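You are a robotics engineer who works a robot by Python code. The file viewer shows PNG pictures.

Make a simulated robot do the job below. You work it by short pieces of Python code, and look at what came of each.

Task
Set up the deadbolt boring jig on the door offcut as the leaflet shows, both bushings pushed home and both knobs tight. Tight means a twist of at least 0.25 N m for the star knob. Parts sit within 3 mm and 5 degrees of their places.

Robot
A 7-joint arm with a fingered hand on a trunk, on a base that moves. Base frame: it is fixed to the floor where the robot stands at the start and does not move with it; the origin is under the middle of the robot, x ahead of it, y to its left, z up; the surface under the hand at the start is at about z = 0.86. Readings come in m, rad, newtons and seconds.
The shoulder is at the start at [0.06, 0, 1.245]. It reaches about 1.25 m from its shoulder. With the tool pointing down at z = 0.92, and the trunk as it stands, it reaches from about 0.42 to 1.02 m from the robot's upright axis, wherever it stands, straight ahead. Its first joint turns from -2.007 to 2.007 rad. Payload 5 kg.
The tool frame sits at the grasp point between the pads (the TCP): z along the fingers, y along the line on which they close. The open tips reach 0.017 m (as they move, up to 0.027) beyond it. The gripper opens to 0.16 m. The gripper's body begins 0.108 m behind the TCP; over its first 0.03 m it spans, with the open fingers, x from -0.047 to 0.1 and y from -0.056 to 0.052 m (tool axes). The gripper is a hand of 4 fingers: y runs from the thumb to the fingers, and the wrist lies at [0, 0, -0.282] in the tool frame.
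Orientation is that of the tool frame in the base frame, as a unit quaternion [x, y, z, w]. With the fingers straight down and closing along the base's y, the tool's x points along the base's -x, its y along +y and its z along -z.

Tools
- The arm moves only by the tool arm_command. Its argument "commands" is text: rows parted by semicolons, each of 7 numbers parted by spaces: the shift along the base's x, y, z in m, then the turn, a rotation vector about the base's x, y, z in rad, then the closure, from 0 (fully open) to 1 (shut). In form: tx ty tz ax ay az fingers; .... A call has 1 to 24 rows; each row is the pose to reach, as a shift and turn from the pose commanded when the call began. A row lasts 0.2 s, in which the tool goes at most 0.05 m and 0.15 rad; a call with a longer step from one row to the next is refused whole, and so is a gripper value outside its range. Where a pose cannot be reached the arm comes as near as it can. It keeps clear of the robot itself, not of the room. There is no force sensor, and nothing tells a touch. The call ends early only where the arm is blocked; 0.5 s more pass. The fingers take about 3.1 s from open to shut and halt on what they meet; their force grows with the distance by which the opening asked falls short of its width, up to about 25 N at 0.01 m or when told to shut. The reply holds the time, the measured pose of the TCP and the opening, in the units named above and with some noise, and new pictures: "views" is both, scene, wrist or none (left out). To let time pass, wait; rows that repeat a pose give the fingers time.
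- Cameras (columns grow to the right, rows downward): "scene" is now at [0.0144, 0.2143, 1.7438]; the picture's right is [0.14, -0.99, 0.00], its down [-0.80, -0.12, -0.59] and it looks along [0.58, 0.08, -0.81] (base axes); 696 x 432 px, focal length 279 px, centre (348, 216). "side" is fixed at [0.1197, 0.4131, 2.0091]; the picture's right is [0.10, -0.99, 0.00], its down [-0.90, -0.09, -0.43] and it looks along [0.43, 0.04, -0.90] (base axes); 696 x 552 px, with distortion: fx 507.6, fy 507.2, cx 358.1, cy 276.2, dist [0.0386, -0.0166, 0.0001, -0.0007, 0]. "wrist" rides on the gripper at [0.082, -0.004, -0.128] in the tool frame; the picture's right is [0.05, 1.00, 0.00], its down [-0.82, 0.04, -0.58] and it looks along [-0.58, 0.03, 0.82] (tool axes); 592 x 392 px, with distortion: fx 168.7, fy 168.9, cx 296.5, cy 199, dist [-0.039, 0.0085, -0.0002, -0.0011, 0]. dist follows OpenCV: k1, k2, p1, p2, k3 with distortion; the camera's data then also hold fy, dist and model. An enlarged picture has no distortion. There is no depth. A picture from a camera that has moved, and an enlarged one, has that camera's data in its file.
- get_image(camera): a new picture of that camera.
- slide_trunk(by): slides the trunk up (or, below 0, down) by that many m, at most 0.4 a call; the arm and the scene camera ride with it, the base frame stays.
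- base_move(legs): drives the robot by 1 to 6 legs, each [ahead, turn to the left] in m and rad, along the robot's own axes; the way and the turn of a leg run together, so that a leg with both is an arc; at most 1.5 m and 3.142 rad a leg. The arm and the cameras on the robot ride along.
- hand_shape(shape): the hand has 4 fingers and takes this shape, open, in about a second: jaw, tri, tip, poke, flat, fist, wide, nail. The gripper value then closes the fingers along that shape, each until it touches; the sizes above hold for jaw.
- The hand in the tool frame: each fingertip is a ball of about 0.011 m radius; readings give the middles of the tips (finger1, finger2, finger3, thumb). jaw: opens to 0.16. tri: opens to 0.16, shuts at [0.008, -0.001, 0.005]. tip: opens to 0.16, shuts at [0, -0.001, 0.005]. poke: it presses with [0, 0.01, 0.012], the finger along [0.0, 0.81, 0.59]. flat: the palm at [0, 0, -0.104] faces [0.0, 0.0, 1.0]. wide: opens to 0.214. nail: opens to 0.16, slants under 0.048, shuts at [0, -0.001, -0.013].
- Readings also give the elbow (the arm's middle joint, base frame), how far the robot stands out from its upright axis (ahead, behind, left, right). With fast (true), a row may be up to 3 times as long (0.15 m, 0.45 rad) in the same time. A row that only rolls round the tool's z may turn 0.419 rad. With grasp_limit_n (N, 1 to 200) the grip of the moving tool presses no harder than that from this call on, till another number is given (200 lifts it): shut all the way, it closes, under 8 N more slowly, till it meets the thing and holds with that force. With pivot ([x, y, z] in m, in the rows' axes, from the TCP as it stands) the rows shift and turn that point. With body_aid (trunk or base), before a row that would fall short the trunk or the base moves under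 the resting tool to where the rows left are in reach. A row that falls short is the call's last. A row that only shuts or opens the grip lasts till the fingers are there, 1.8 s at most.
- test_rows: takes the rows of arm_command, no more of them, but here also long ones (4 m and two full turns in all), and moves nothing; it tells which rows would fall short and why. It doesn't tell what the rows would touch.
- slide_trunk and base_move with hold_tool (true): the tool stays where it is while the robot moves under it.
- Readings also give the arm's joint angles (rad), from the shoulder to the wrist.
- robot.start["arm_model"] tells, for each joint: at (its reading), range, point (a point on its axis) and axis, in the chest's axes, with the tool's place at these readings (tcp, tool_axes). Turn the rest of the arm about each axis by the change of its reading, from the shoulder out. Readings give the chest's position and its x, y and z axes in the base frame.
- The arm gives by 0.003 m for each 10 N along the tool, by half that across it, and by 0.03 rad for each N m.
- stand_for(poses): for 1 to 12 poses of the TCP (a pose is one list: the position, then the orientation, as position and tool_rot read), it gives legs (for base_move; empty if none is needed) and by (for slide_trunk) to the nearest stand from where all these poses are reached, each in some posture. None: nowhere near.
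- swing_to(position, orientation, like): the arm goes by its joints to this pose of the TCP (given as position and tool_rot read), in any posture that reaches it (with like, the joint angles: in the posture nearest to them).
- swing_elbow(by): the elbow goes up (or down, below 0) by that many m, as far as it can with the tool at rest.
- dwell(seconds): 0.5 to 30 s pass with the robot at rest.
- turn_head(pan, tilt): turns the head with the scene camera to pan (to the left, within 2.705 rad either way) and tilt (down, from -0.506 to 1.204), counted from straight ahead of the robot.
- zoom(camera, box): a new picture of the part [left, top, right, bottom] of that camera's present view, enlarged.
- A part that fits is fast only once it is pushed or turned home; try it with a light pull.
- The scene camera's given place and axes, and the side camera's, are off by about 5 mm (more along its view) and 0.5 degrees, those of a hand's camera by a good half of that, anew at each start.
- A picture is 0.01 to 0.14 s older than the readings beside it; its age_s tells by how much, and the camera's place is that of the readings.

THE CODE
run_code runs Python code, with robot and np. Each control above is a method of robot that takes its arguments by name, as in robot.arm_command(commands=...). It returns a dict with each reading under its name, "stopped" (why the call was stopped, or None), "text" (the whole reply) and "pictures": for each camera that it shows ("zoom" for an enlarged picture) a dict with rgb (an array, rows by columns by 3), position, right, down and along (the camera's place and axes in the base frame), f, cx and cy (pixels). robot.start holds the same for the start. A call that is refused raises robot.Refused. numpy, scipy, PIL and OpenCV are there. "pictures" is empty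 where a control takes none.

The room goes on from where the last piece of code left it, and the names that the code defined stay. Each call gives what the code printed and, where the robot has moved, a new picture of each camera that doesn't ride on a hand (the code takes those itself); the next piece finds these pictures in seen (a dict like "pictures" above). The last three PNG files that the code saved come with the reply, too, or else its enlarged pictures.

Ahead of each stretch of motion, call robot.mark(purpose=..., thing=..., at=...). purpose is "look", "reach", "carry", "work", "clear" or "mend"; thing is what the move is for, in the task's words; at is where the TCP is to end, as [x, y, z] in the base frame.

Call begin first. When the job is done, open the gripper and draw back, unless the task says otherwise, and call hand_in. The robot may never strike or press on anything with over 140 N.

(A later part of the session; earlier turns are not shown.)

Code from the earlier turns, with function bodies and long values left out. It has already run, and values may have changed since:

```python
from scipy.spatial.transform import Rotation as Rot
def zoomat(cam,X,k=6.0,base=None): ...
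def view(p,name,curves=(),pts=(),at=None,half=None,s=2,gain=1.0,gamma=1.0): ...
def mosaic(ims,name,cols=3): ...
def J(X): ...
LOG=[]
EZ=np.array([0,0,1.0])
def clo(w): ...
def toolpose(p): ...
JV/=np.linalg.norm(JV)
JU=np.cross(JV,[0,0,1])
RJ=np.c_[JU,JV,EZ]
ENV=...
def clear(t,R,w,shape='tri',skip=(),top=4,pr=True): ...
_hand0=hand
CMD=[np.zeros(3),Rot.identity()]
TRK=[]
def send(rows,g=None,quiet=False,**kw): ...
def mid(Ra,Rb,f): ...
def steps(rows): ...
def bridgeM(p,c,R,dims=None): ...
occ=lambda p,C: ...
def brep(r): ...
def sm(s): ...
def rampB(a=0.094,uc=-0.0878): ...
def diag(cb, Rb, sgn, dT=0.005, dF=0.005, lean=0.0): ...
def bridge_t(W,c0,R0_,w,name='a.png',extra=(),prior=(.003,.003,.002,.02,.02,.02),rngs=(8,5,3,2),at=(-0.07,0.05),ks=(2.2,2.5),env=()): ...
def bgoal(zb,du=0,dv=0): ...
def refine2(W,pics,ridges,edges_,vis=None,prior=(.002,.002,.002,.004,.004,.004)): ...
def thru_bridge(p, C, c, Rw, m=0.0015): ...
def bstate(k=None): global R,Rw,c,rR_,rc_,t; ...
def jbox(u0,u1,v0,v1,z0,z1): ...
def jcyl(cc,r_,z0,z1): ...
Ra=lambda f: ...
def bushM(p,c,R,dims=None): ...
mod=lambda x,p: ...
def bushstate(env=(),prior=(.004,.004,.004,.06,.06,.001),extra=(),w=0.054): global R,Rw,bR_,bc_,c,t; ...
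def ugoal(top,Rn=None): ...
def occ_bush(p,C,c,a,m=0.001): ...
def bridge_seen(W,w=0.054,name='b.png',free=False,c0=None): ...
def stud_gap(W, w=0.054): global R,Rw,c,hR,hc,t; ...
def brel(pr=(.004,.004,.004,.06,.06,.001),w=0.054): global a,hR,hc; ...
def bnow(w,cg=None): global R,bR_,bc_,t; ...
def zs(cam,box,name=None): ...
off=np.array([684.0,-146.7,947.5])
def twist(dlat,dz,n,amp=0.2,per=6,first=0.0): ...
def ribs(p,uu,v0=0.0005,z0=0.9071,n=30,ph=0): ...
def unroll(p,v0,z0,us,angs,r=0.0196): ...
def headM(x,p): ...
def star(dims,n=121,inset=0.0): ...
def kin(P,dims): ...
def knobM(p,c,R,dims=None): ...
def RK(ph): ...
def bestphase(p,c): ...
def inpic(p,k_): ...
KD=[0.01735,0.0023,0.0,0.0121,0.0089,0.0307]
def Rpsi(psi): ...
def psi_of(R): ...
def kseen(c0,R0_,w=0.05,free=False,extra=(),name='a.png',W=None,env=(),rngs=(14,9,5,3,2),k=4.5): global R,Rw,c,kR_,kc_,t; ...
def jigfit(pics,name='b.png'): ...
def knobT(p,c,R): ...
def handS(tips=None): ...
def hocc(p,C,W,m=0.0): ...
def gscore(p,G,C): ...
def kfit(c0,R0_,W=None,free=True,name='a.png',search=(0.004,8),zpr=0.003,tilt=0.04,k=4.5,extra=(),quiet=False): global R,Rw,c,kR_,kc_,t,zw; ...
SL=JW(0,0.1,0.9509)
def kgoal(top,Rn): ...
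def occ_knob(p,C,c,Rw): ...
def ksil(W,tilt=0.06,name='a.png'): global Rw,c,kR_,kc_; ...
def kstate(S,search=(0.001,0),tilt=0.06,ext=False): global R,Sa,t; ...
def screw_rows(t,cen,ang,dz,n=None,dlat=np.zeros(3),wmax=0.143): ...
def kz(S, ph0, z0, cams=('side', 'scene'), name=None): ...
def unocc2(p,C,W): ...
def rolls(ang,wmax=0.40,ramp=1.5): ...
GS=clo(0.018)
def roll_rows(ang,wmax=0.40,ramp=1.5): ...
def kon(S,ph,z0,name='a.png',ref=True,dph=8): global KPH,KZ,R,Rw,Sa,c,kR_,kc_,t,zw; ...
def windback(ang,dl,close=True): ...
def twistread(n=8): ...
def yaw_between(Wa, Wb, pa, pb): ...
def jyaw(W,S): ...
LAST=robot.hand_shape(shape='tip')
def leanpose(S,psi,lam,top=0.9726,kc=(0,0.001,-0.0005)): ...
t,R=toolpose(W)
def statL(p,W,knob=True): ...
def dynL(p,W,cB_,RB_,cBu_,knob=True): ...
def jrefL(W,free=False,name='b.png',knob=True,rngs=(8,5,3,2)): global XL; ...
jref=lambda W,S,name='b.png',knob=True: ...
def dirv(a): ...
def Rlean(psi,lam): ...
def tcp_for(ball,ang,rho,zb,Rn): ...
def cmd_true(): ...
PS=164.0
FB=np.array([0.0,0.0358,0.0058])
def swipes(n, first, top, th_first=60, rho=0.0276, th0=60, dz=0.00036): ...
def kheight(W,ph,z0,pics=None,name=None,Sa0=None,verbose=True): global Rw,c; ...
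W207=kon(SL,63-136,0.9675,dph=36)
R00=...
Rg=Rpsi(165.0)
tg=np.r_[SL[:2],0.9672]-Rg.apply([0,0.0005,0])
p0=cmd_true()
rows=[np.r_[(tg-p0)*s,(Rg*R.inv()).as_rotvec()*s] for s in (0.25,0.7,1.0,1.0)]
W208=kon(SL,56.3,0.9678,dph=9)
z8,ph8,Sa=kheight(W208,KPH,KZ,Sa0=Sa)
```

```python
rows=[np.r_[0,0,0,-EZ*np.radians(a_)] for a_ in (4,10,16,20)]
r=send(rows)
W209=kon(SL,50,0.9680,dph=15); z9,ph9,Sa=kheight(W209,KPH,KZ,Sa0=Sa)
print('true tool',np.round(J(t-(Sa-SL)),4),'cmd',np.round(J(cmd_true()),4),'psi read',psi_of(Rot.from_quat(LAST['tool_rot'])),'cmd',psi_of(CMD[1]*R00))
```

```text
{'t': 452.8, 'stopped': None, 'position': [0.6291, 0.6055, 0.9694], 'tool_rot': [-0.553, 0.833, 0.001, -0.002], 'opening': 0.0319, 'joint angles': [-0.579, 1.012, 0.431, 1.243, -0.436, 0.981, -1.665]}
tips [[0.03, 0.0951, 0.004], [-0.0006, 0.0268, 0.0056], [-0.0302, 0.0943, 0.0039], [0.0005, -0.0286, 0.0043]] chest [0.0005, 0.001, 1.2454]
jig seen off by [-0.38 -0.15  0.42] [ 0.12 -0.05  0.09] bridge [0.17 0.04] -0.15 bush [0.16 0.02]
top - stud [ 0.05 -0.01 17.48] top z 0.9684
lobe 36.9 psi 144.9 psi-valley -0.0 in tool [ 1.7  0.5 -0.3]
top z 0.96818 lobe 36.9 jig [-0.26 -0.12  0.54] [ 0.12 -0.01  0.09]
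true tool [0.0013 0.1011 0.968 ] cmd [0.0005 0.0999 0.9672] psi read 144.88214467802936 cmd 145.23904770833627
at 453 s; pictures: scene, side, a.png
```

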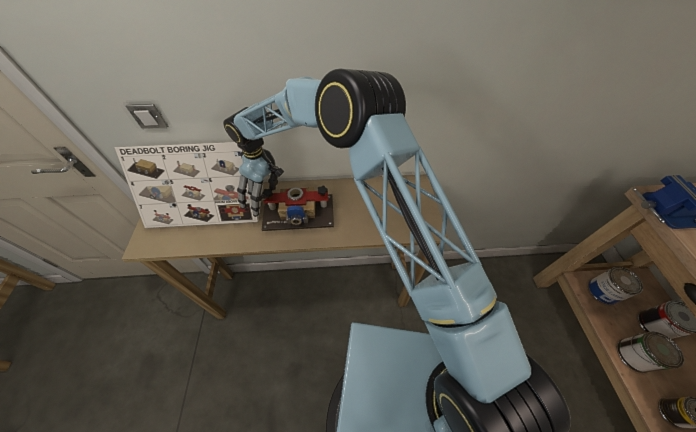

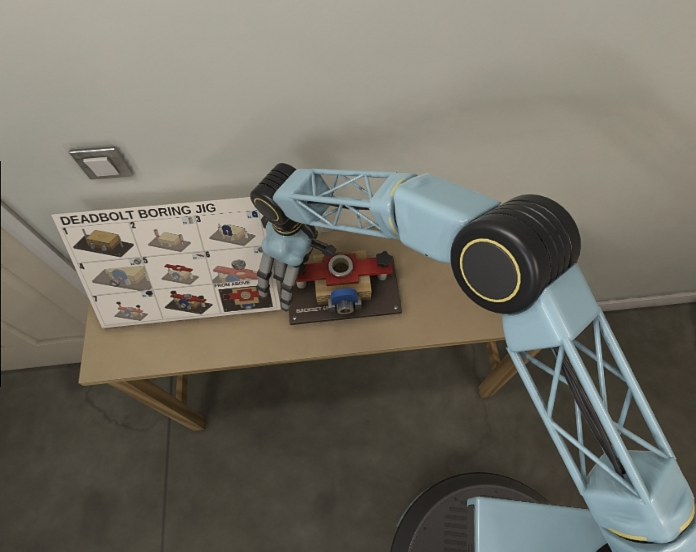

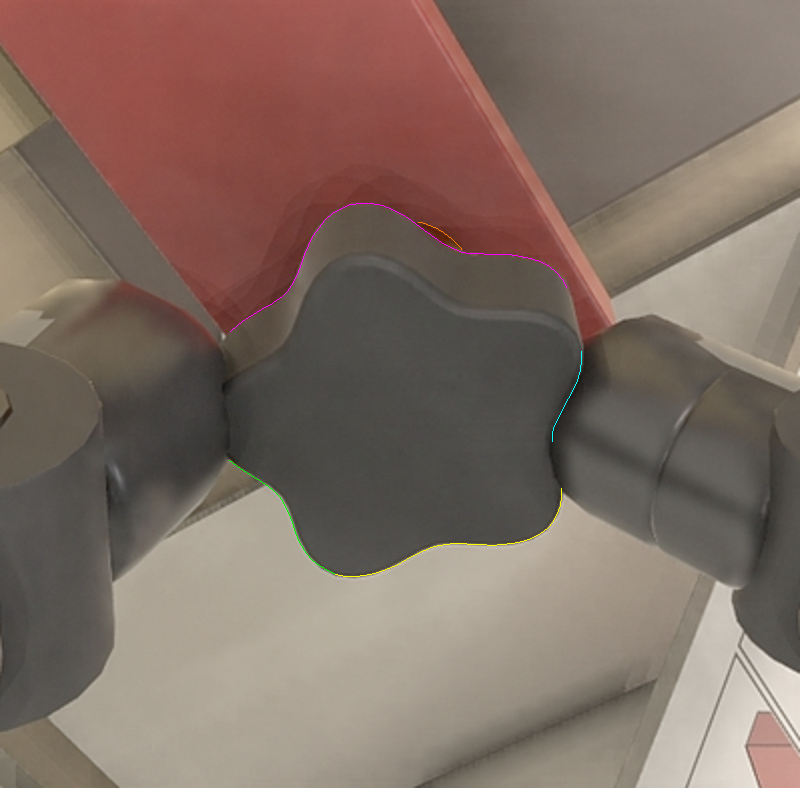

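```python
robot.mark(purpose='work',thing='second star knob: screw it down',at=[float(x) for x in tg])
p0=cmd_true(); Rc=CMD[1]*R00; Rn=Rlean(PS,-10); rows=[np.zeros(6)]; Rs=[]
for s in (0.2,0.5,0.8,1.0):
    Ri=mid(R,Rn,s); Ti=tcp_for(FB,145+(219-145)*s,0.0355-0.001*s,0,Ri); Ti[2]=0.9675+0.0007*s; rows.append(np.r_[Ti-p0,(Ri*R.inv()).as_rotvec()])
    print(clear(Ti,Ri,0.051,'tip',skip=('studL',),pr=False)[:3])
sw,P=swipes(3,0,0.9680,th_first=53,rho=0.0251,th0=60,dz=0.0002)
rv=rows[-1][3:]; rows+=[np.r_[x[:3],rv] for x in sw]
print(len(rows),steps(rows)); assert steps(rows)[1]<0.15
r=send(rows,clo(0.05))
W210=kon(SL,36.9,0.9675,dph=36); z10,ph10,Sa=kheight(W210,KPH,KZ,Sa0=Sa)
print('true tool',np.round(J(t-(Sa-SL)),4),'cmd',np.round(J(cmd_true()),4))
```

```text
[(4.6, 'knobL', 'f2'), (7.9, 'knobL', 'th'), (15.5, 'bridgeA', 'th')]
[(4.3, 'knobL', 'f2'), (13.9, 'knobL', 'th'), (16.3, 'bridgeA', 'th')]
[(3.9, 'knobL', 'f2'), (16.7, 'bridgeA', 'f2'), (19.6, 'bridgeA', 'th')]
[(3.7, 'knobL', 'f2'), (15.0, 'bridgeA', 'f2'), (21.6, 'bridgeB', 'th')]
23 (np.float64(0.02419907949723458), 0.11305690522431801)
{'t': 459.1, 'stopped': None, 'position': [0.6295, 0.6281, 0.97], 'tool_rot': [-0.679, 0.728, 0.06, 0.065], 'opening': 0.0497, 'joint angles': [-0.473, 1.011, 0.565, 1.33, -0.501, 0.803, -1.969]}
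tips [[0.0297, 0.1246, -0.0146], [0.0001, 0.0351, 0.0059], [-0.03, 0.1251, -0.0149], [0.0002, -0.0372, 0.0044]] chest [0.0004, 0.0009, 1.2453]
jig seen off by [ 0.33 -0.45 -0.17] [ 0.07 -0.2   0.08] bridge [0.06 0.05] -0.18 bush [0.14 0.  ]
top - stud [ 0.15 -0.15 17.19] top z 0.9681
lobe 19.7 psi 164.0 psi-valley -35.7 in tool [23.   0.4 -3.6]
top z 0.96788 lobe 19.7 jig [ 0.56 -0.46 -0.14] [ 0.08 -0.06  0.05]
true tool [0.0067 0.1221 0.9685] cmd [0.0053 0.1217 0.9677]
at 459 s; pictures: scene, side, a.png
```

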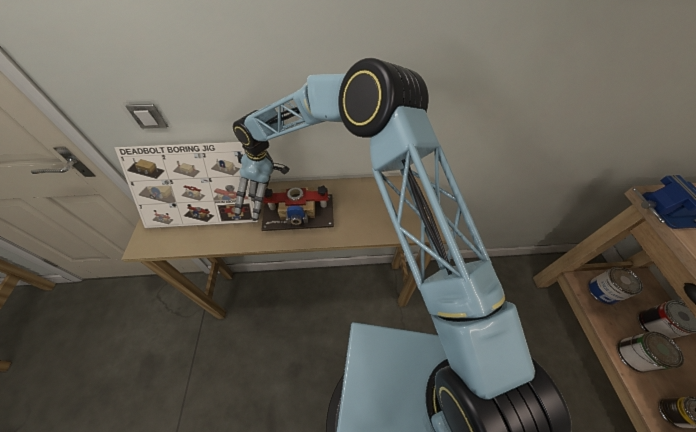

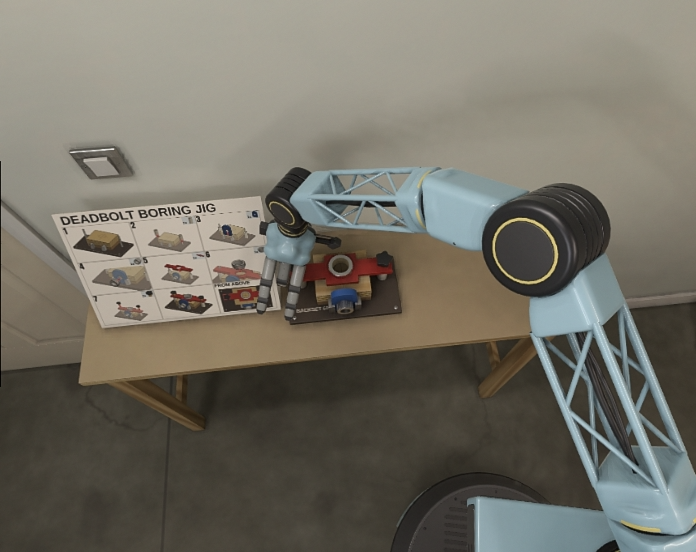

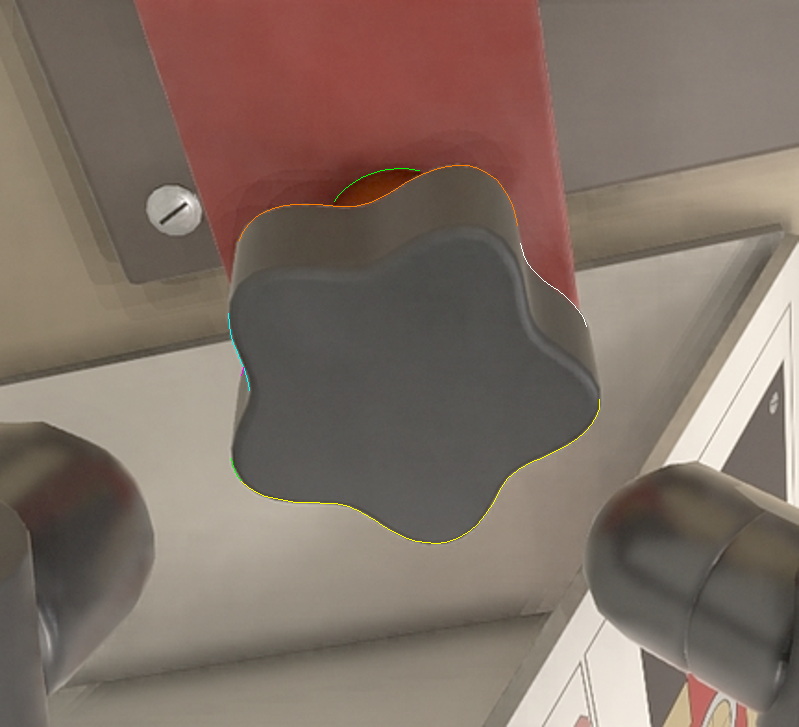

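```python
Rg=Rpsi(174.0); tg=np.r_[SL[:2],0.9668]-Rg.apply([0,-0.0025,0])-JU*0.0004-JV*0.0012; p0=cmd_true()
rows=[np.r_[(tg-p0)*s,(Rg*R.inv()).as_rotvec()*s] for s in (0.25,0.7,1.0,1.0)]
print(steps(rows),[clear(p0+r_[:3],Rot.from_rotvec(r_[3:])*R,0.05,'tip',skip=('studL',),pr=False)[:3] for r_ in rows])
print(clear(tg,Rg,0.033,'tip',skip=('studL','knobL'),pr=False)[:4])
robot.mark(purpose='work',thing='second star knob: tighten',at=[float(x) for x in tg])
r=send(rows,[clo(0.05)]*3+[GS])
def tstate(ph):
    global Sa
    W=kon(SL,ph,0.9680,dph=15); z,p_,Sa=kheight(W,KPH,KZ,Sa0=Sa)
    tr=t-(Sa-SL); d=(tr-cmd_true())
    print('true-cmd mm',np.round(d@RJ*1000,1),'in tool',np.round(R.inv().apply(d)*1000,1),'psi read-cmd %.2f seen-cmd %.2f'%((psi_of(Rot.from_quat(LAST['tool_rot']))-psi_of(CMD[1]*R00)+180)%360-180,(psi_of(R)-psi_of(CMD[1]*R00)+180)%360-180))
    return W
W211=tstate(19.7)
```

```text
(np.float64(0.010817845896214635), 0.11142169952032129) [[(8.7, 'knobL', 'th'), (9.0, 'knobL', 'f2'), (16.1, 'bridgeA', 'f2')], [(4.8, 'knobL', 'th'), (6.4, 'knobL', 'f2'), (17.3, 'bridgeA', 'f2')], [(2.8, 'knobL', 'th'), (7.4, 'knobL', 'f2'), (16.9, 'bridgeA', 'th')], [(2.8, 'knobL', 'th'), (7.4, 'knobL', 'f2'), (16.9, 'bridgeA', 'th')]]
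[(13.8, 'bridgeA', 'th'), (14.5, 'bridgeA', 'f2'), (22.5, 'leaflet', 'palm'), (28.0, 'spL', 'th')]
{'t': 461.3, 'stopped': None, 'position': [0.6262, 0.6038, 0.968], 'tool_rot': [0.743, -0.669, -0.002, 0.001], 'opening': 0.0334, 'joint angles': [-0.515, 1.033, 0.55, 1.257, -0.557, 1.002, -2.105]}
tips [[0.0293, 0.1116, -0.0037], [0.0002, 0.025, 0.0052], [-0.0293, 0.1123, -0.0056], [0.0004, -0.0269, 0.0032]] chest [0.0006, 0.001, 1.2453]
jig seen off by [-0.16  1.26 -0.29] [ 0.19 -0.05  0.02] bridge [0.09 0.06] -0.14 bush [-0.01  0.83]
top - stud [ 0.16 -0.19 17.35] top z 0.9683
lobe 19.7 psi 173.9 psi-valley -25.8 in tool [-1.  -1.8 -0.9]
top z 0.96801 lobe 19.9 jig [ 0.05  1.29 -0.36] [ 0.11  0.07 -0.03]
true-cmd mm [ 1.  -0.1  0.7] in tool [-0.  -1.  -0.7] psi read-cmd -0.65 seen-cmd -0.45
at 461 s; pictures: scene, side, a.png
```

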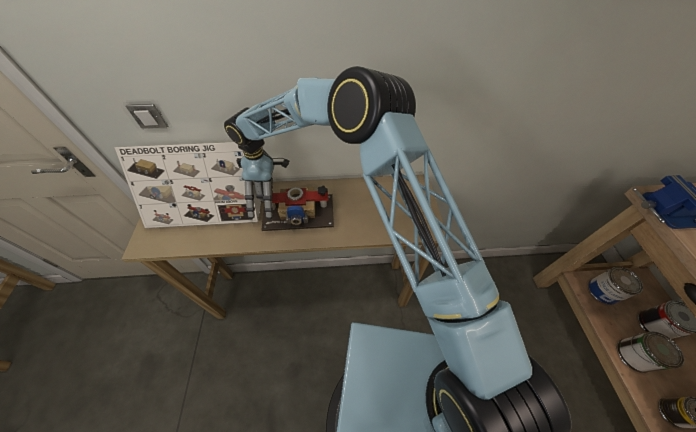

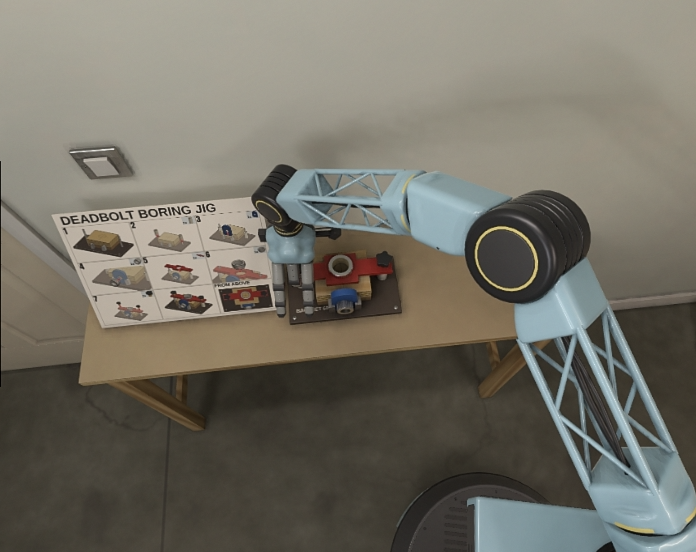

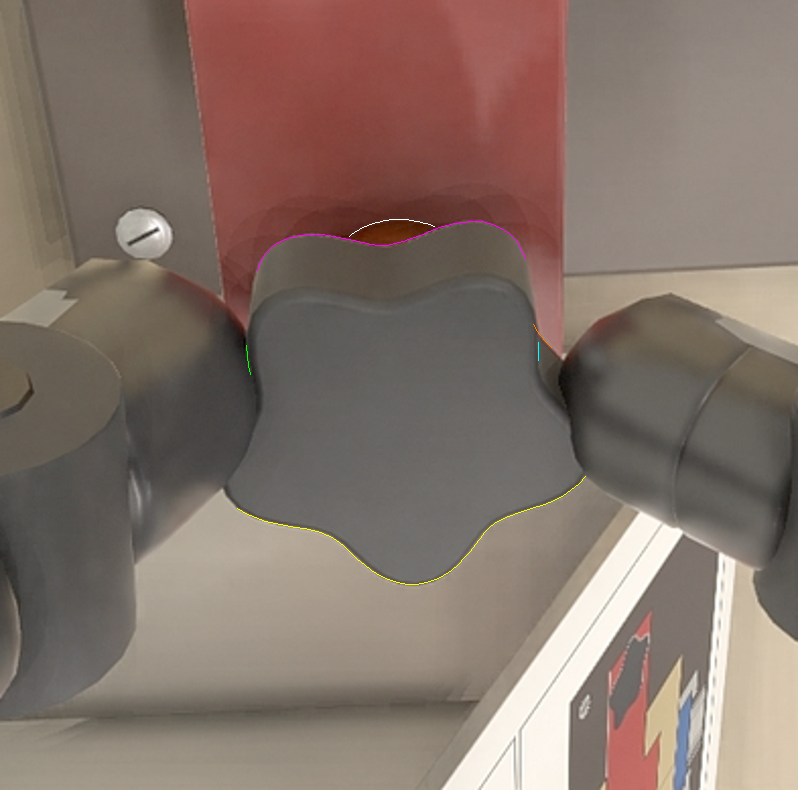

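```python
cen=cmd_true()+R.apply([0,-0.0025,0]); rows=screw_rows(cmd_true(),cen,np.radians(22),0.0,n=4)
r=send(rows)
W212=tstate(10)
```

```text
{'t': 462.5, 'stopped': None, 'position': [0.6238, 0.6036, 0.9683], 'tool_rot': [-0.603, 0.798, 0.001, 0.001], 'opening': 0.033, 'joint angles': [-0.559, 1.014, 0.469, 1.258, -0.48, 0.979, -1.759]}
tips [[0.0294, 0.0949, 0.004], [0.0002, 0.025, 0.0052], [-0.03, 0.0972, 0.0038], [-0.0002, -0.0288, 0.0026]] chest [0.0004, 0.0007, 1.2454]
jig seen off by [0.23 1.43 0.41] [ 0.22  0.08 -0.02] bridge [0.12 0.1 ] -0.08 bush [-0.    0.07]
top - stud [ 0.03 -0.01 17.19] top z 0.9681
lobe 70.0 psi 151.8 psi-valley -26.2 in tool [-1.1 -2.1 -0.7]
top z 0.96800 lobe 70.1 jig [0.32 1.47 0.43] [ 0.22  0.08 -0.07]
true-cmd mm [0.2 0.  0.6] in tool [-0.1 -0.2 -0.6] psi read-cmd -0.50 seen-cmd -0.61
at 463 s; pictures: scene, side, a.png
```

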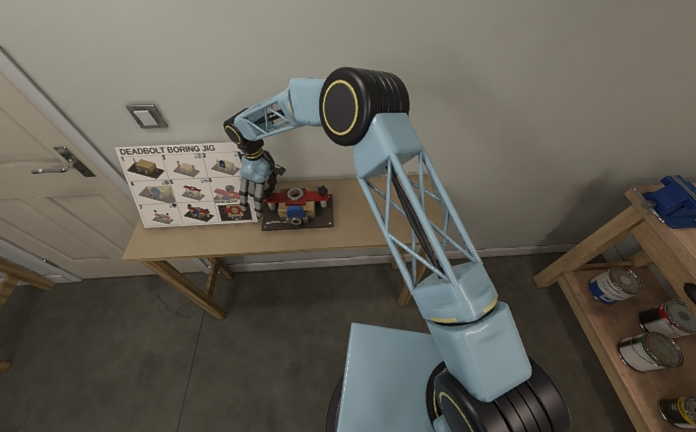

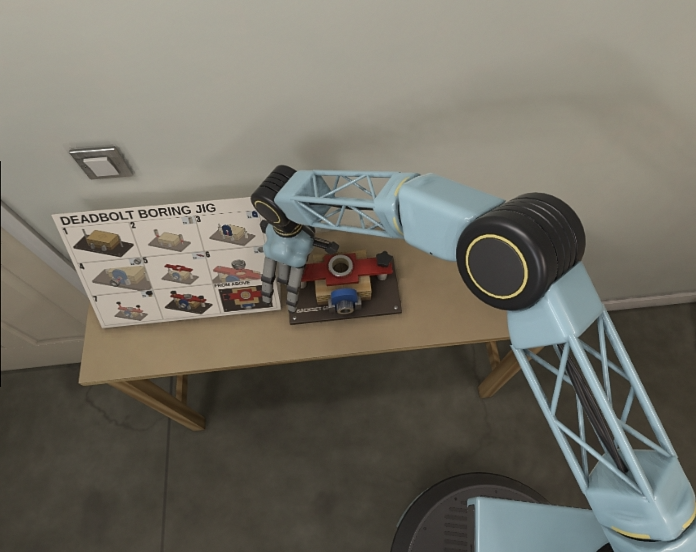

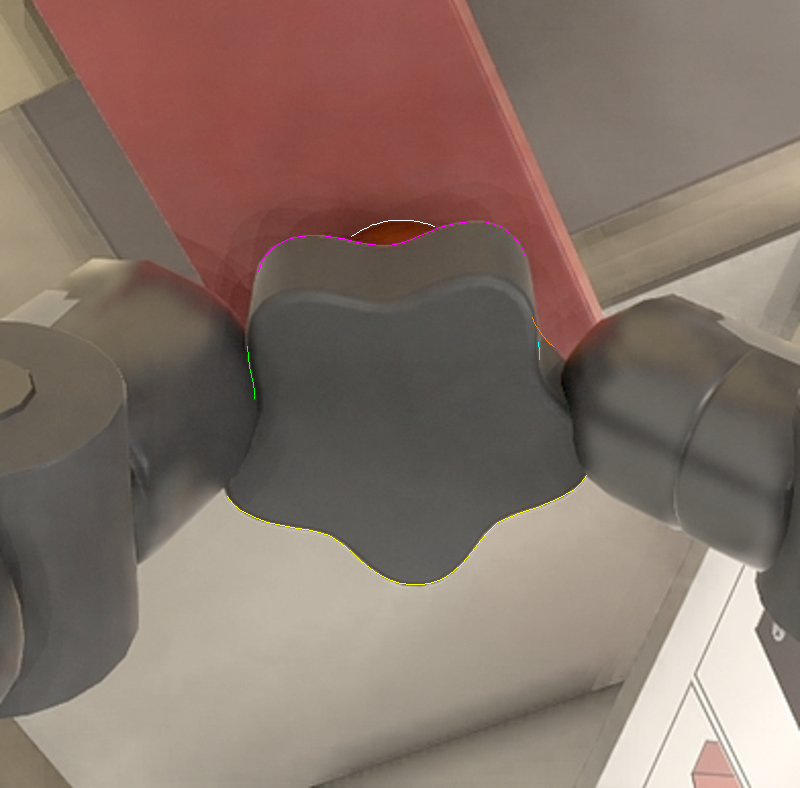

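```python
cen=cmd_true()+R.apply([0,-0.0025,0]); rows=screw_rows(cmd_true(),cen,np.radians(22),0.0,n=4)
print(clear(cmd_true()+rows[-1][:3],Rot.from_rotvec(rows[-1][3:])*R,0.033,'tip',skip=('studL','knobL'),pr=False)[:3])
r=send(rows)
W213=tstate(70-15)
```

```text
[(12.7, 'bridgeA', 'f2'), (13.0, 'bridgeA', 'th'), (16.0, 'leaflet', 'f3')]
{'t': 463.7, 'stopped': None, 'position': [0.6248, 0.6055, 0.9684], 'tool_rot': [-0.441, 0.897, 0.0, 0.001], 'opening': 0.033, 'joint angles': [-0.602, 0.997, 0.389, 1.258, -0.4, 0.96, -1.424]}
tips [[0.0294, 0.0949, 0.004], [0.0002, 0.025, 0.0052], [-0.03, 0.0972, 0.0038], [-0.0002, -0.0288, 0.0026]] chest [0.0004, 0.0007, 1.2454]
jig seen off by [0.48 0.17 0.47] [-0.    0.17  0.08] bridge [-0.03  0.01] -0.48 bush [-0.32 -0.07]
top - stud [-0.37 -0.03 17.46] top z 0.9684
lobe 48.7 psi 130.1 psi-valley -26.6 in tool [-1.1 -2.  -0.6]
top z 0.96800 lobe 48.7 jig [0.17 0.12 0.82] [ 0.11 -0.1   0.03]
true-cmd mm [-0.2  0.1  0.6] in tool [ 0.1  0.2 -0.6] psi read-cmd -0.29 seen-cmd -0.23
at 464 s; pictures: scene, side, a.png
```

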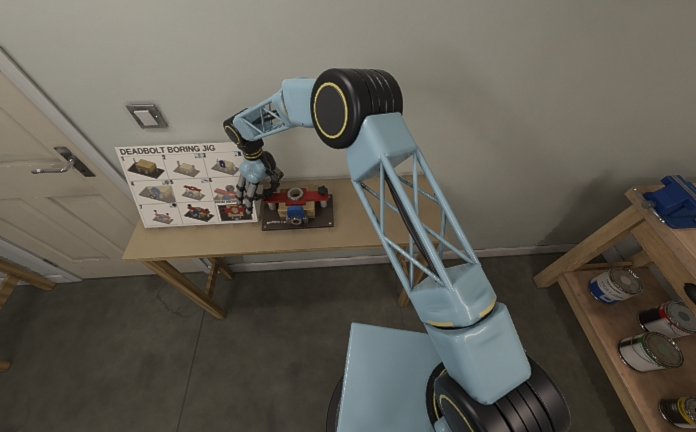

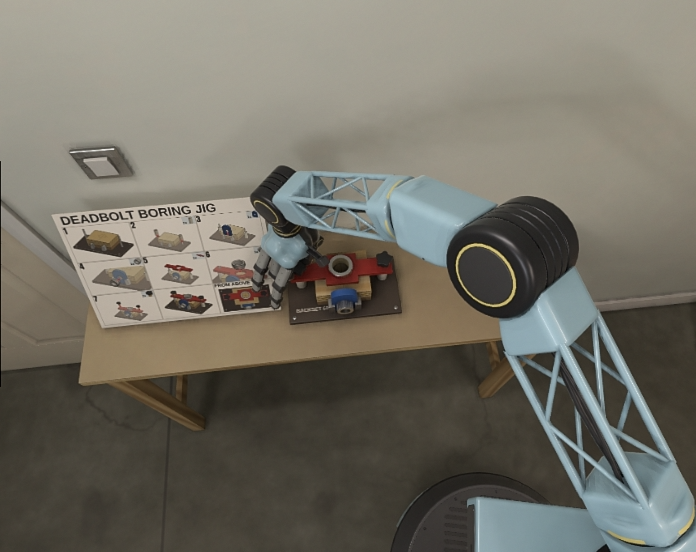

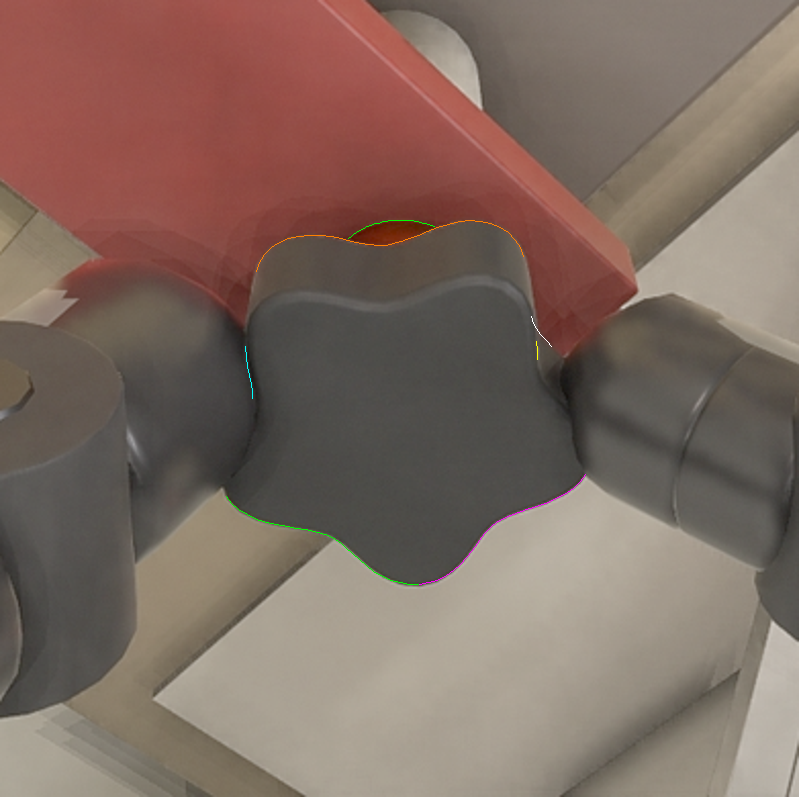

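```python
for psi in (184,187,190):
    Rg=Rpsi(psi); tg=np.r_[SL[:2],0.9674]; print(psi,clear(tg,Rg,0.033,'tip',skip=('studL','knobL'),pr=False)[:4],clear(tg,Rg,0.052,'tip',skip=('studL',),pr=False)[:4])
dl=np.r_[SL[:2]+Rpsi(160).apply([0,0.0012,0])[:2]-cmd_true()[:2],0]; print(dl)
def stroke(back,fwd,dl=np.zeros(3)):
    a_=rolls(np.radians(back),0.40,1.5); assert a_[0]<0.15
    rows=[np.zeros(6)]+[np.r_[dl,EZ*x] for x in a_]; gs=[clo(0.052)]*len(rows); rows.append(rows[-1]); gs.append(GS)
    for x in rolls(np.radians(fwd),0.3,1.5): rows.append(np.r_[dl,EZ*(np.radians(back)-x)]); gs.append(GS)
    return send(rows,gs)
r=stroke(57,57,dl)
W214=tstate(48.7-54)
```

```text
184 [(14.2, 'bridgeA', 'f2'), (15.2, 'bridgeA', 'th'), (19.1, 'leaflet', 'palm'), (24.8, 'guide', 'f1')] [(5.6, 'knobL', 'f2'), (6.6, 'knobL', 'th'), (18.2, 'bridgeA', 'f2'), (19.1, 'leaflet', 'palm')]
187 [(14.1, 'bridgeA', 'f2'), (15.1, 'bridgeA', 'th'), (19.3, 'leaflet', 'palm'), (19.9, 'guide', 'f1')] [(5.6, 'knobL', 'f2'), (6.6, 'knobL', 'th'), (18.1, 'bridgeA', 'f2'), (19.3, 'leaflet', 'palm')]
190 [(14.1, 'bridgeA', 'f2'), (15.0, 'guide', 'f1'), (15.1, 'bridgeA', 'th'), (19.8, 'leaflet', 'palm')] [(5.6, 'knobL', 'f2'), (6.6, 'knobL', 'th'), (15.0, 'guide', 'f1'), (17.9, 'bridgeA', 'f2')]
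[ 0.0009 -0.0001  0.    ]
{'t': 468.6, 'stopped': None, 'position': [0.6294, 0.6079, 0.9672], 'tool_rot': [-0.442, 0.897, 0.003, 0.004], 'opening': 0.0323, 'joint angles': [-0.6, 1.002, 0.393, 1.251, -0.407, 0.955, -1.428]}
tips [[0.0295, 0.0956, 0.0043], [0.0002, 0.025, 0.0052], [-0.0297, 0.1032, 0.0014], [-0.0007, -0.027, 0.0033]] chest [0.0009, 0.0005, 1.2436]
jig seen off by [ 0.79  0.61 -0.54] [-0.01  0.2   0.12] bridge [-0.03  0.02] -0.45 bush [-0.34 -0.03]
top - stud [-0.55 -0.09 17.62] top z 0.9685
lobe 9.6 psi 130.4 psi-valley 12.8 in tool [ 4.8 -0.6 -2. ]
top z 0.96801 lobe 9.5 jig [ 0.41  0.6  -0.27] [ 0.06 -0.14  0.1 ]
true-cmd mm [ 4.2  3.1 -0.5] in tool [-5.2 -0.4  0.5] psi read-cmd -0.19 seen-cmd 0.04
at 469 s; pictures: scene, side, a.png
```

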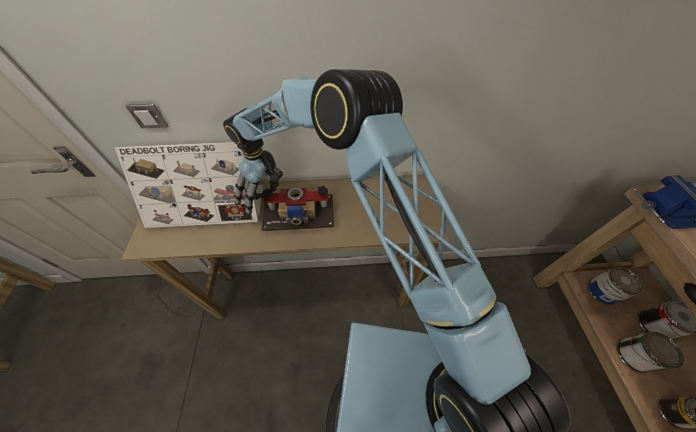

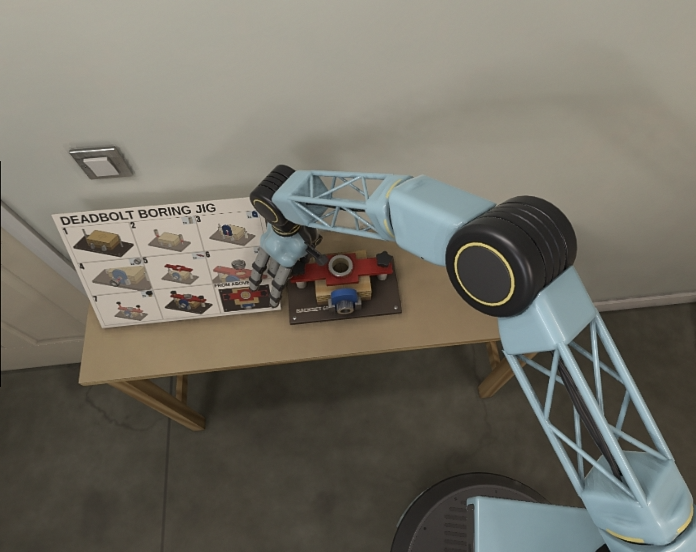

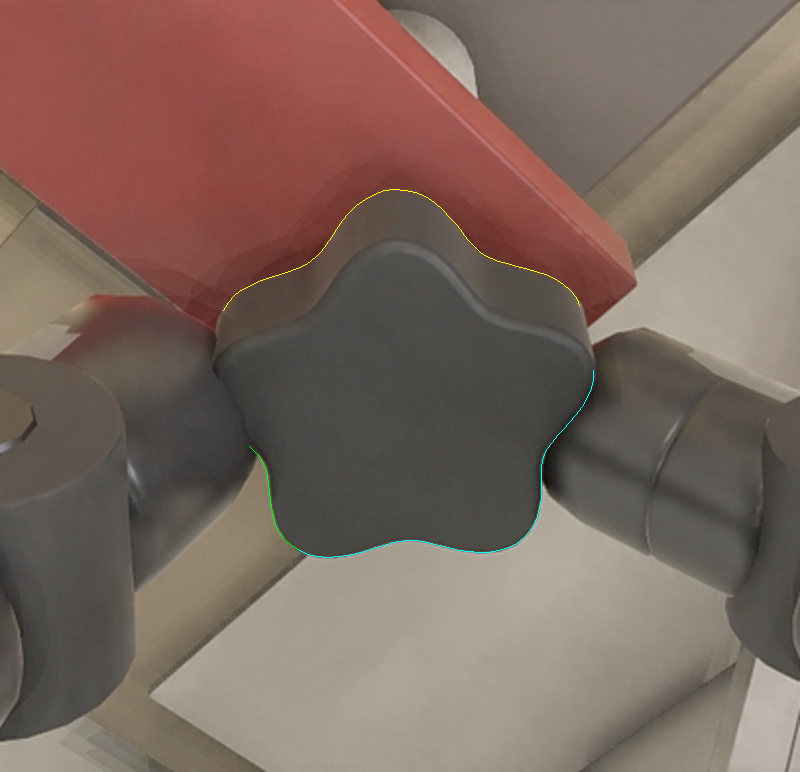

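```python
tr=t-(Sa-SL); cen=np.r_[SL[:2],tr[2]]
S1,L1=_hand0(0.033,'tip'); S2,L2=_hand0(0.16,'jaw')
for da in (0,4,8,12):
    Q=Rot.from_rotvec(-EZ*np.radians(da)); ti=cen+Q.apply(tr-cen); Ri=Q*R; o=[]
    for S_,L_ in ((S1,L1),(S2,L2)):
        k=L_=='f3'; o.append(round(float((ENV['leaflet'](ti+Ri.apply(S_[k,:3]))-S_[k,3]).min())*1000,1))
    print(da,o,[x for x in clear(ti,Ri,0.033,'tip',skip=('studL','knobL'),pr=False) if x[1]=='leaflet'][:4])
# ball-centre locus round the knob
S=star(KD,721)[:,:2]; ang=np.radians(np.arange(0,73,4.0))
for a_ in ang:
    u=np.array([np.cos(a_),np.sin(a_)]); rr=np.arange(0.020,0.034,0.00002); d=np.linalg.norm(rr[:,None,None]*u-S[None],axis=2).min(1)
    print(round(np.degrees(a_)),round(rr[np.argmax(d>0.0105)]*1000,2),end=' | ')
zc=zoomat('scene',SL,5); zs=zoomat('side',SL,4)
mosaic([view(zc,None,s=1.2,gamma=0.8),view(zs,None,s=1.2,gamma=0.8)],'a.png',2)
```

```text
0 [35.8, 12.1] [(12.1, 'leaflet', 'f3'), (16.1, 'leaflet', 'f2'), (16.2, 'leaflet', 'back'), (32.6, 'leaflet', 'palm')]
4 [33.0, 6.5] [(6.5, 'leaflet', 'f3'), (13.7, 'leaflet', 'f2'), (16.0, 'leaflet', 'back'), (32.4, 'leaflet', 'palm')]
8 [27.0, 0.8] [(0.8, 'leaflet', 'f3'), (11.0, 'leaflet', 'f2'), (15.9, 'leaflet', 'back'), (31.2, 'leaflet', 'palm')]
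12 [19.5, -5.0] [(-5.0, 'leaflet', 'f3'), (8.4, 'leaflet', 'f2'), (16.5, 'leaflet', 'back'), (30.2, 'leaflet', 'palm')]
0 30.16 | 4 30.1 | 8 29.88 | 12 29.54 | 16 29.1 | 20 28.54 | 24 27.9 | 28 27.2 | 32 26.48 | 36 25.8 | 40 26.48 | 44 27.2 | 48 27.9 | 52 28.54 | 56 29.1 | 60 29.54 | 64 29.88 | 68 30.1 | 72 30.16 |
at 469 s; pictures: a.png
```

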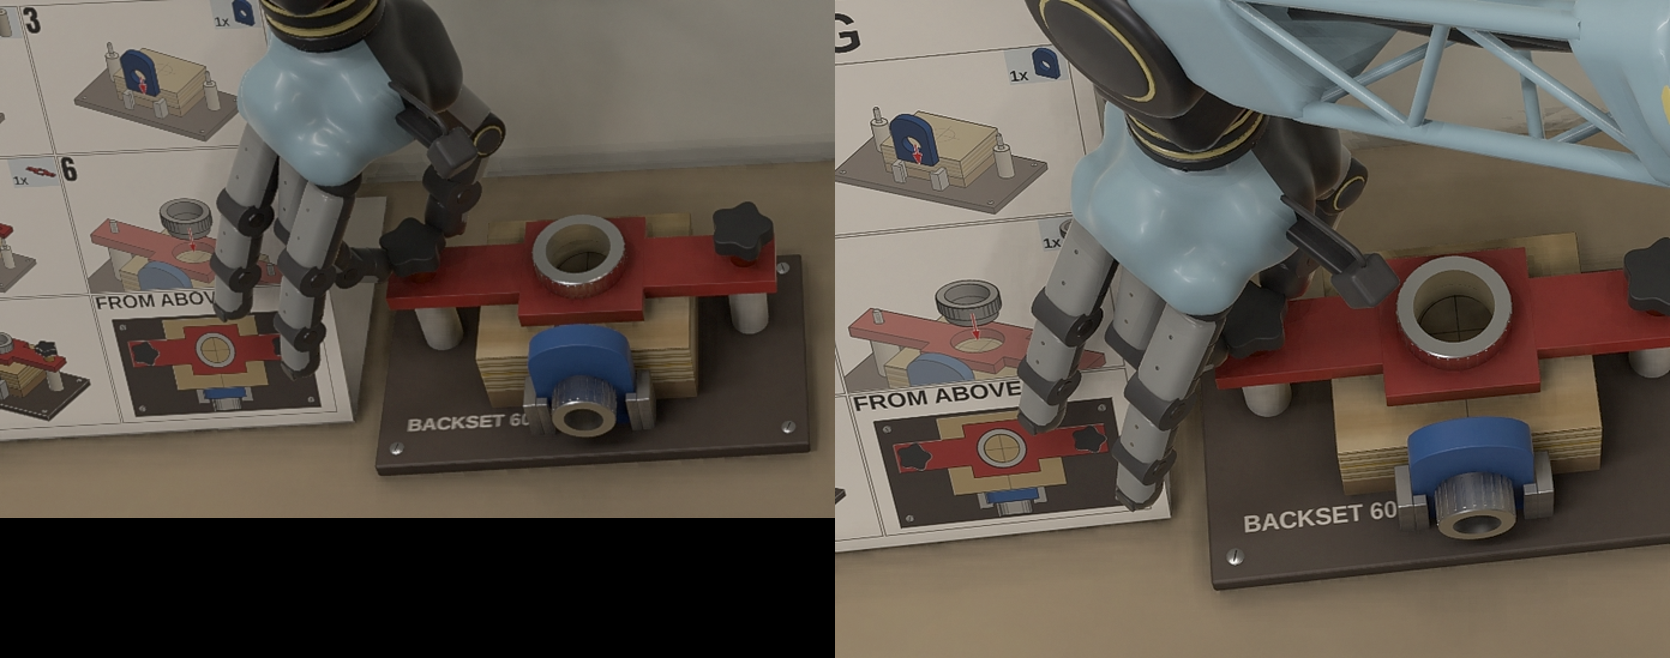

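```python
ph=9.5; psig=ph+162.0; Rg=Rpsi(psig); tg=np.r_[SL[:2],0.9670]-Rg.apply([-0.008,-0.0017,0]); p0=cmd_true(); Rc=Rpsi(psi_of(CMD[1]*R00)-0.3)
rows=[np.zeros(6)]; gs=[clo(0.052)]
for s in rolls(1.0,0.2,1.0):
    Ri=mid(Rc,Rg,s); Ti=p0+(tg-p0)*s**1.5; rows.append(np.r_[Ti-p0,(Ri*Rc.inv()).as_rotvec()]); gs.append(clo(0.052))
    print(clear(Ti,Ri,0.052,'tip',skip=('studL',),pr=False)[:3])
rows.append(rows[-1]); gs.append(GS); cen=np.r_[SL[:2],tg[2]]
for a_ in (4,9,12):
    Q=Rot.from_rotvec(-EZ*np.radians(a_)); Ti=cen+Q.apply(tg-cen); rows.append(np.r_[Ti-p0,(Q*Rg*Rc.inv()).as_rotvec()]); gs.append(GS)
print(len(rows),steps(rows)); assert steps(rows)[1]<0.15
r=send(rows,gs)
W215=tstate(5)
```

```text
[(5.7, 'knobL', 'th'), (6.5, 'knobL', 'f2'), (13.7, 'bridgeA', 'th')]
[(6.1, 'knobL', 'th'), (6.2, 'knobL', 'f2'), (14.7, 'bridgeA', 'th')]
[(6.0, 'knobL', 'f2'), (6.4, 'knobL', 'th'), (15.8, 'bridgeA', 'th')]
[(6.4, 'knobL', 'f2'), (6.4, 'knobL', 'th'), (16.7, 'bridgeA', 'th')]
[(6.1, 'knobL', 'th'), (7.4, 'knobL', 'f2'), (17.3, 'bridgeA', 'th')]
[(5.8, 'knobL', 'th'), (8.1, 'knobL', 'f2'), (17.5, 'bridgeA', 'th')]
11 (np.float64(0.002214491606229626), 0.14460035674389532)
{'t': 473.7, 'stopped': None, 'position': [0.6255, 0.5951, 0.9671], 'tool_rot': [-0.657, 0.754, 0.0, 0.001], 'opening': 0.0279, 'joint angles': [-0.534, 1.009, 0.492, 1.286, -0.504, 0.969, -1.888]}
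tips [[0.0295, 0.0956, 0.0043], [0.0002, 0.0224, 0.0044], [-0.0309, 0.0978, 0.0026], [0.0004, -0.0245, 0.0024]] chest [-0.0001, 0.0004, 1.2451]
jig seen off by [1.67 0.04 0.55] [ 0.08  0.08 -0.  ] bridge [0.07 0.06] -0.01 bush [-0.11  0.1 ]
top - stud [ 0.02 -0.1  17.  ] top z 0.9679
lobe 9.3 psi 159.9 psi-valley -29.4 in tool [-10.2  -0.5  -1.5]
top z 0.96782 lobe 9.4 jig [1.74 0.11 0.45] [ 0.09  0.02 -0.07]
true-cmd mm [ 0.3 -2.7 -0.5] in tool [ 2.4 -1.2  0.5] psi read-cmd 0.06 seen-cmd 0.07
at 474 s; pictures: scene, side, a.png
```

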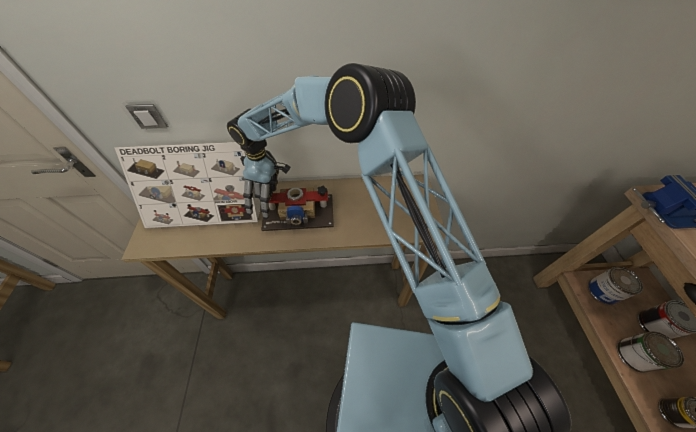

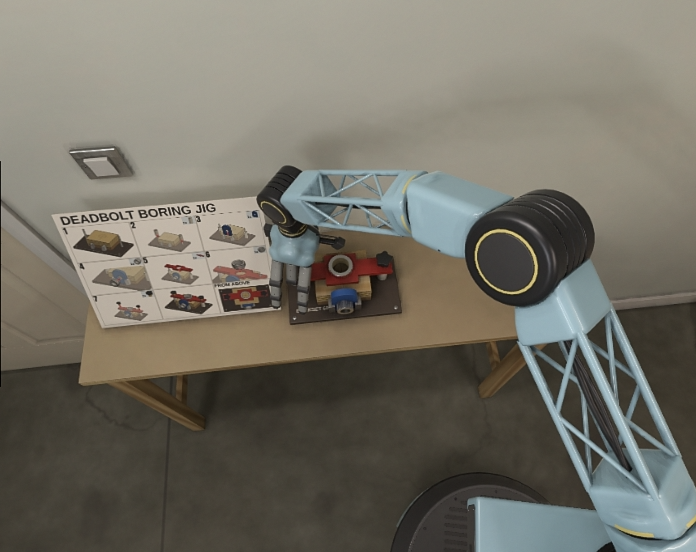

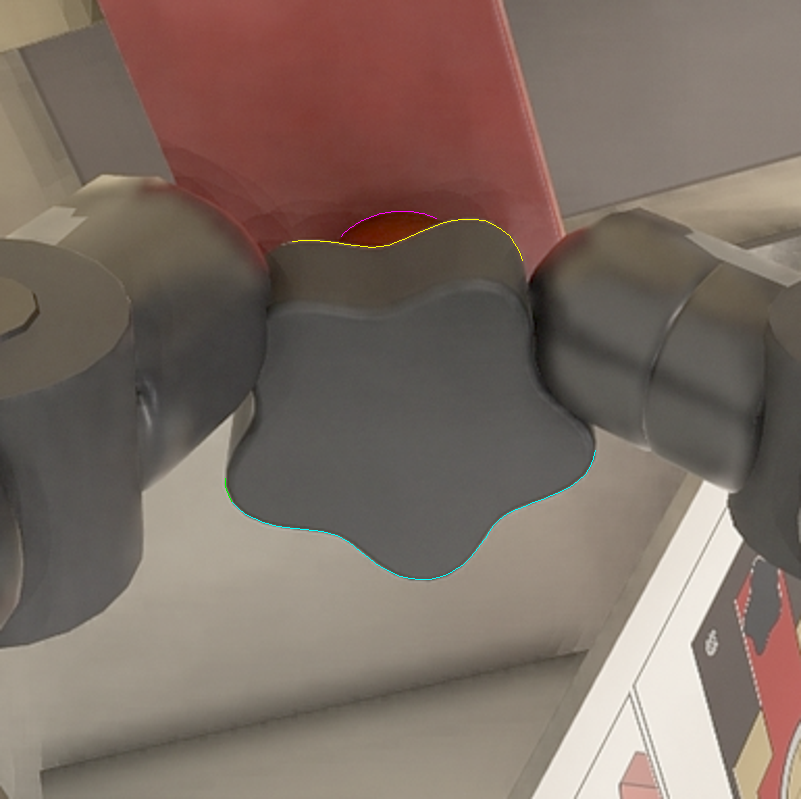

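```python
p0=cmd_true(); cen=np.r_[SL[:2],p0[2]]; rows=[]
for s in (0.4,0.8,1.0):
    Q=Rot.from_rotvec(-EZ*np.radians(7)*s); rows.append(np.r_[cen+Q.apply(p0-cen)-p0+(Q*R).apply([-0.002,0,0])*s,Q.as_rotvec()])
r=send(rows)
W216=tstate(7)
```

```text
{'t': 474.6, 'stopped': None, 'position': [0.6238, 0.596, 0.968], 'tool_rot': [-0.614, 0.789, 0.0, 0.0], 'opening': 0.028, 'joint angles': [-0.548, 1.004, 0.469, 1.285, -0.48, 0.967, -1.789]}
tips [[0.0295, 0.0956, 0.0043], [0.0002, 0.0224, 0.0044], [-0.0303, 0.0941, 0.0057], [0.0004, -0.0245, 0.0024]] chest [-0.0005, 0.0001, 1.2451]
jig seen off by [-0.35  0.56  0.47] [0.14 0.08 0.03] bridge [0.16 0.06] -0.02 bush [0.01 0.05]
top - stud [ 0.02 -0.02 17.07] top z 0.9680
lobe 5.1 psi 153.5 psi-valley -31.6 in tool [-10.4  -0.4  -1.5]
top z 0.96784 lobe 5.2 jig [-0.29  0.59  0.52] [0.15 0.07 0.  ]
true-cmd mm [-0.7 -4.6 -0.5] in tool [ 4.5 -1.4  0.6] psi read-cmd 0.70 seen-cmd 0.72
at 475 s; pictures: scene, side, a.png
```

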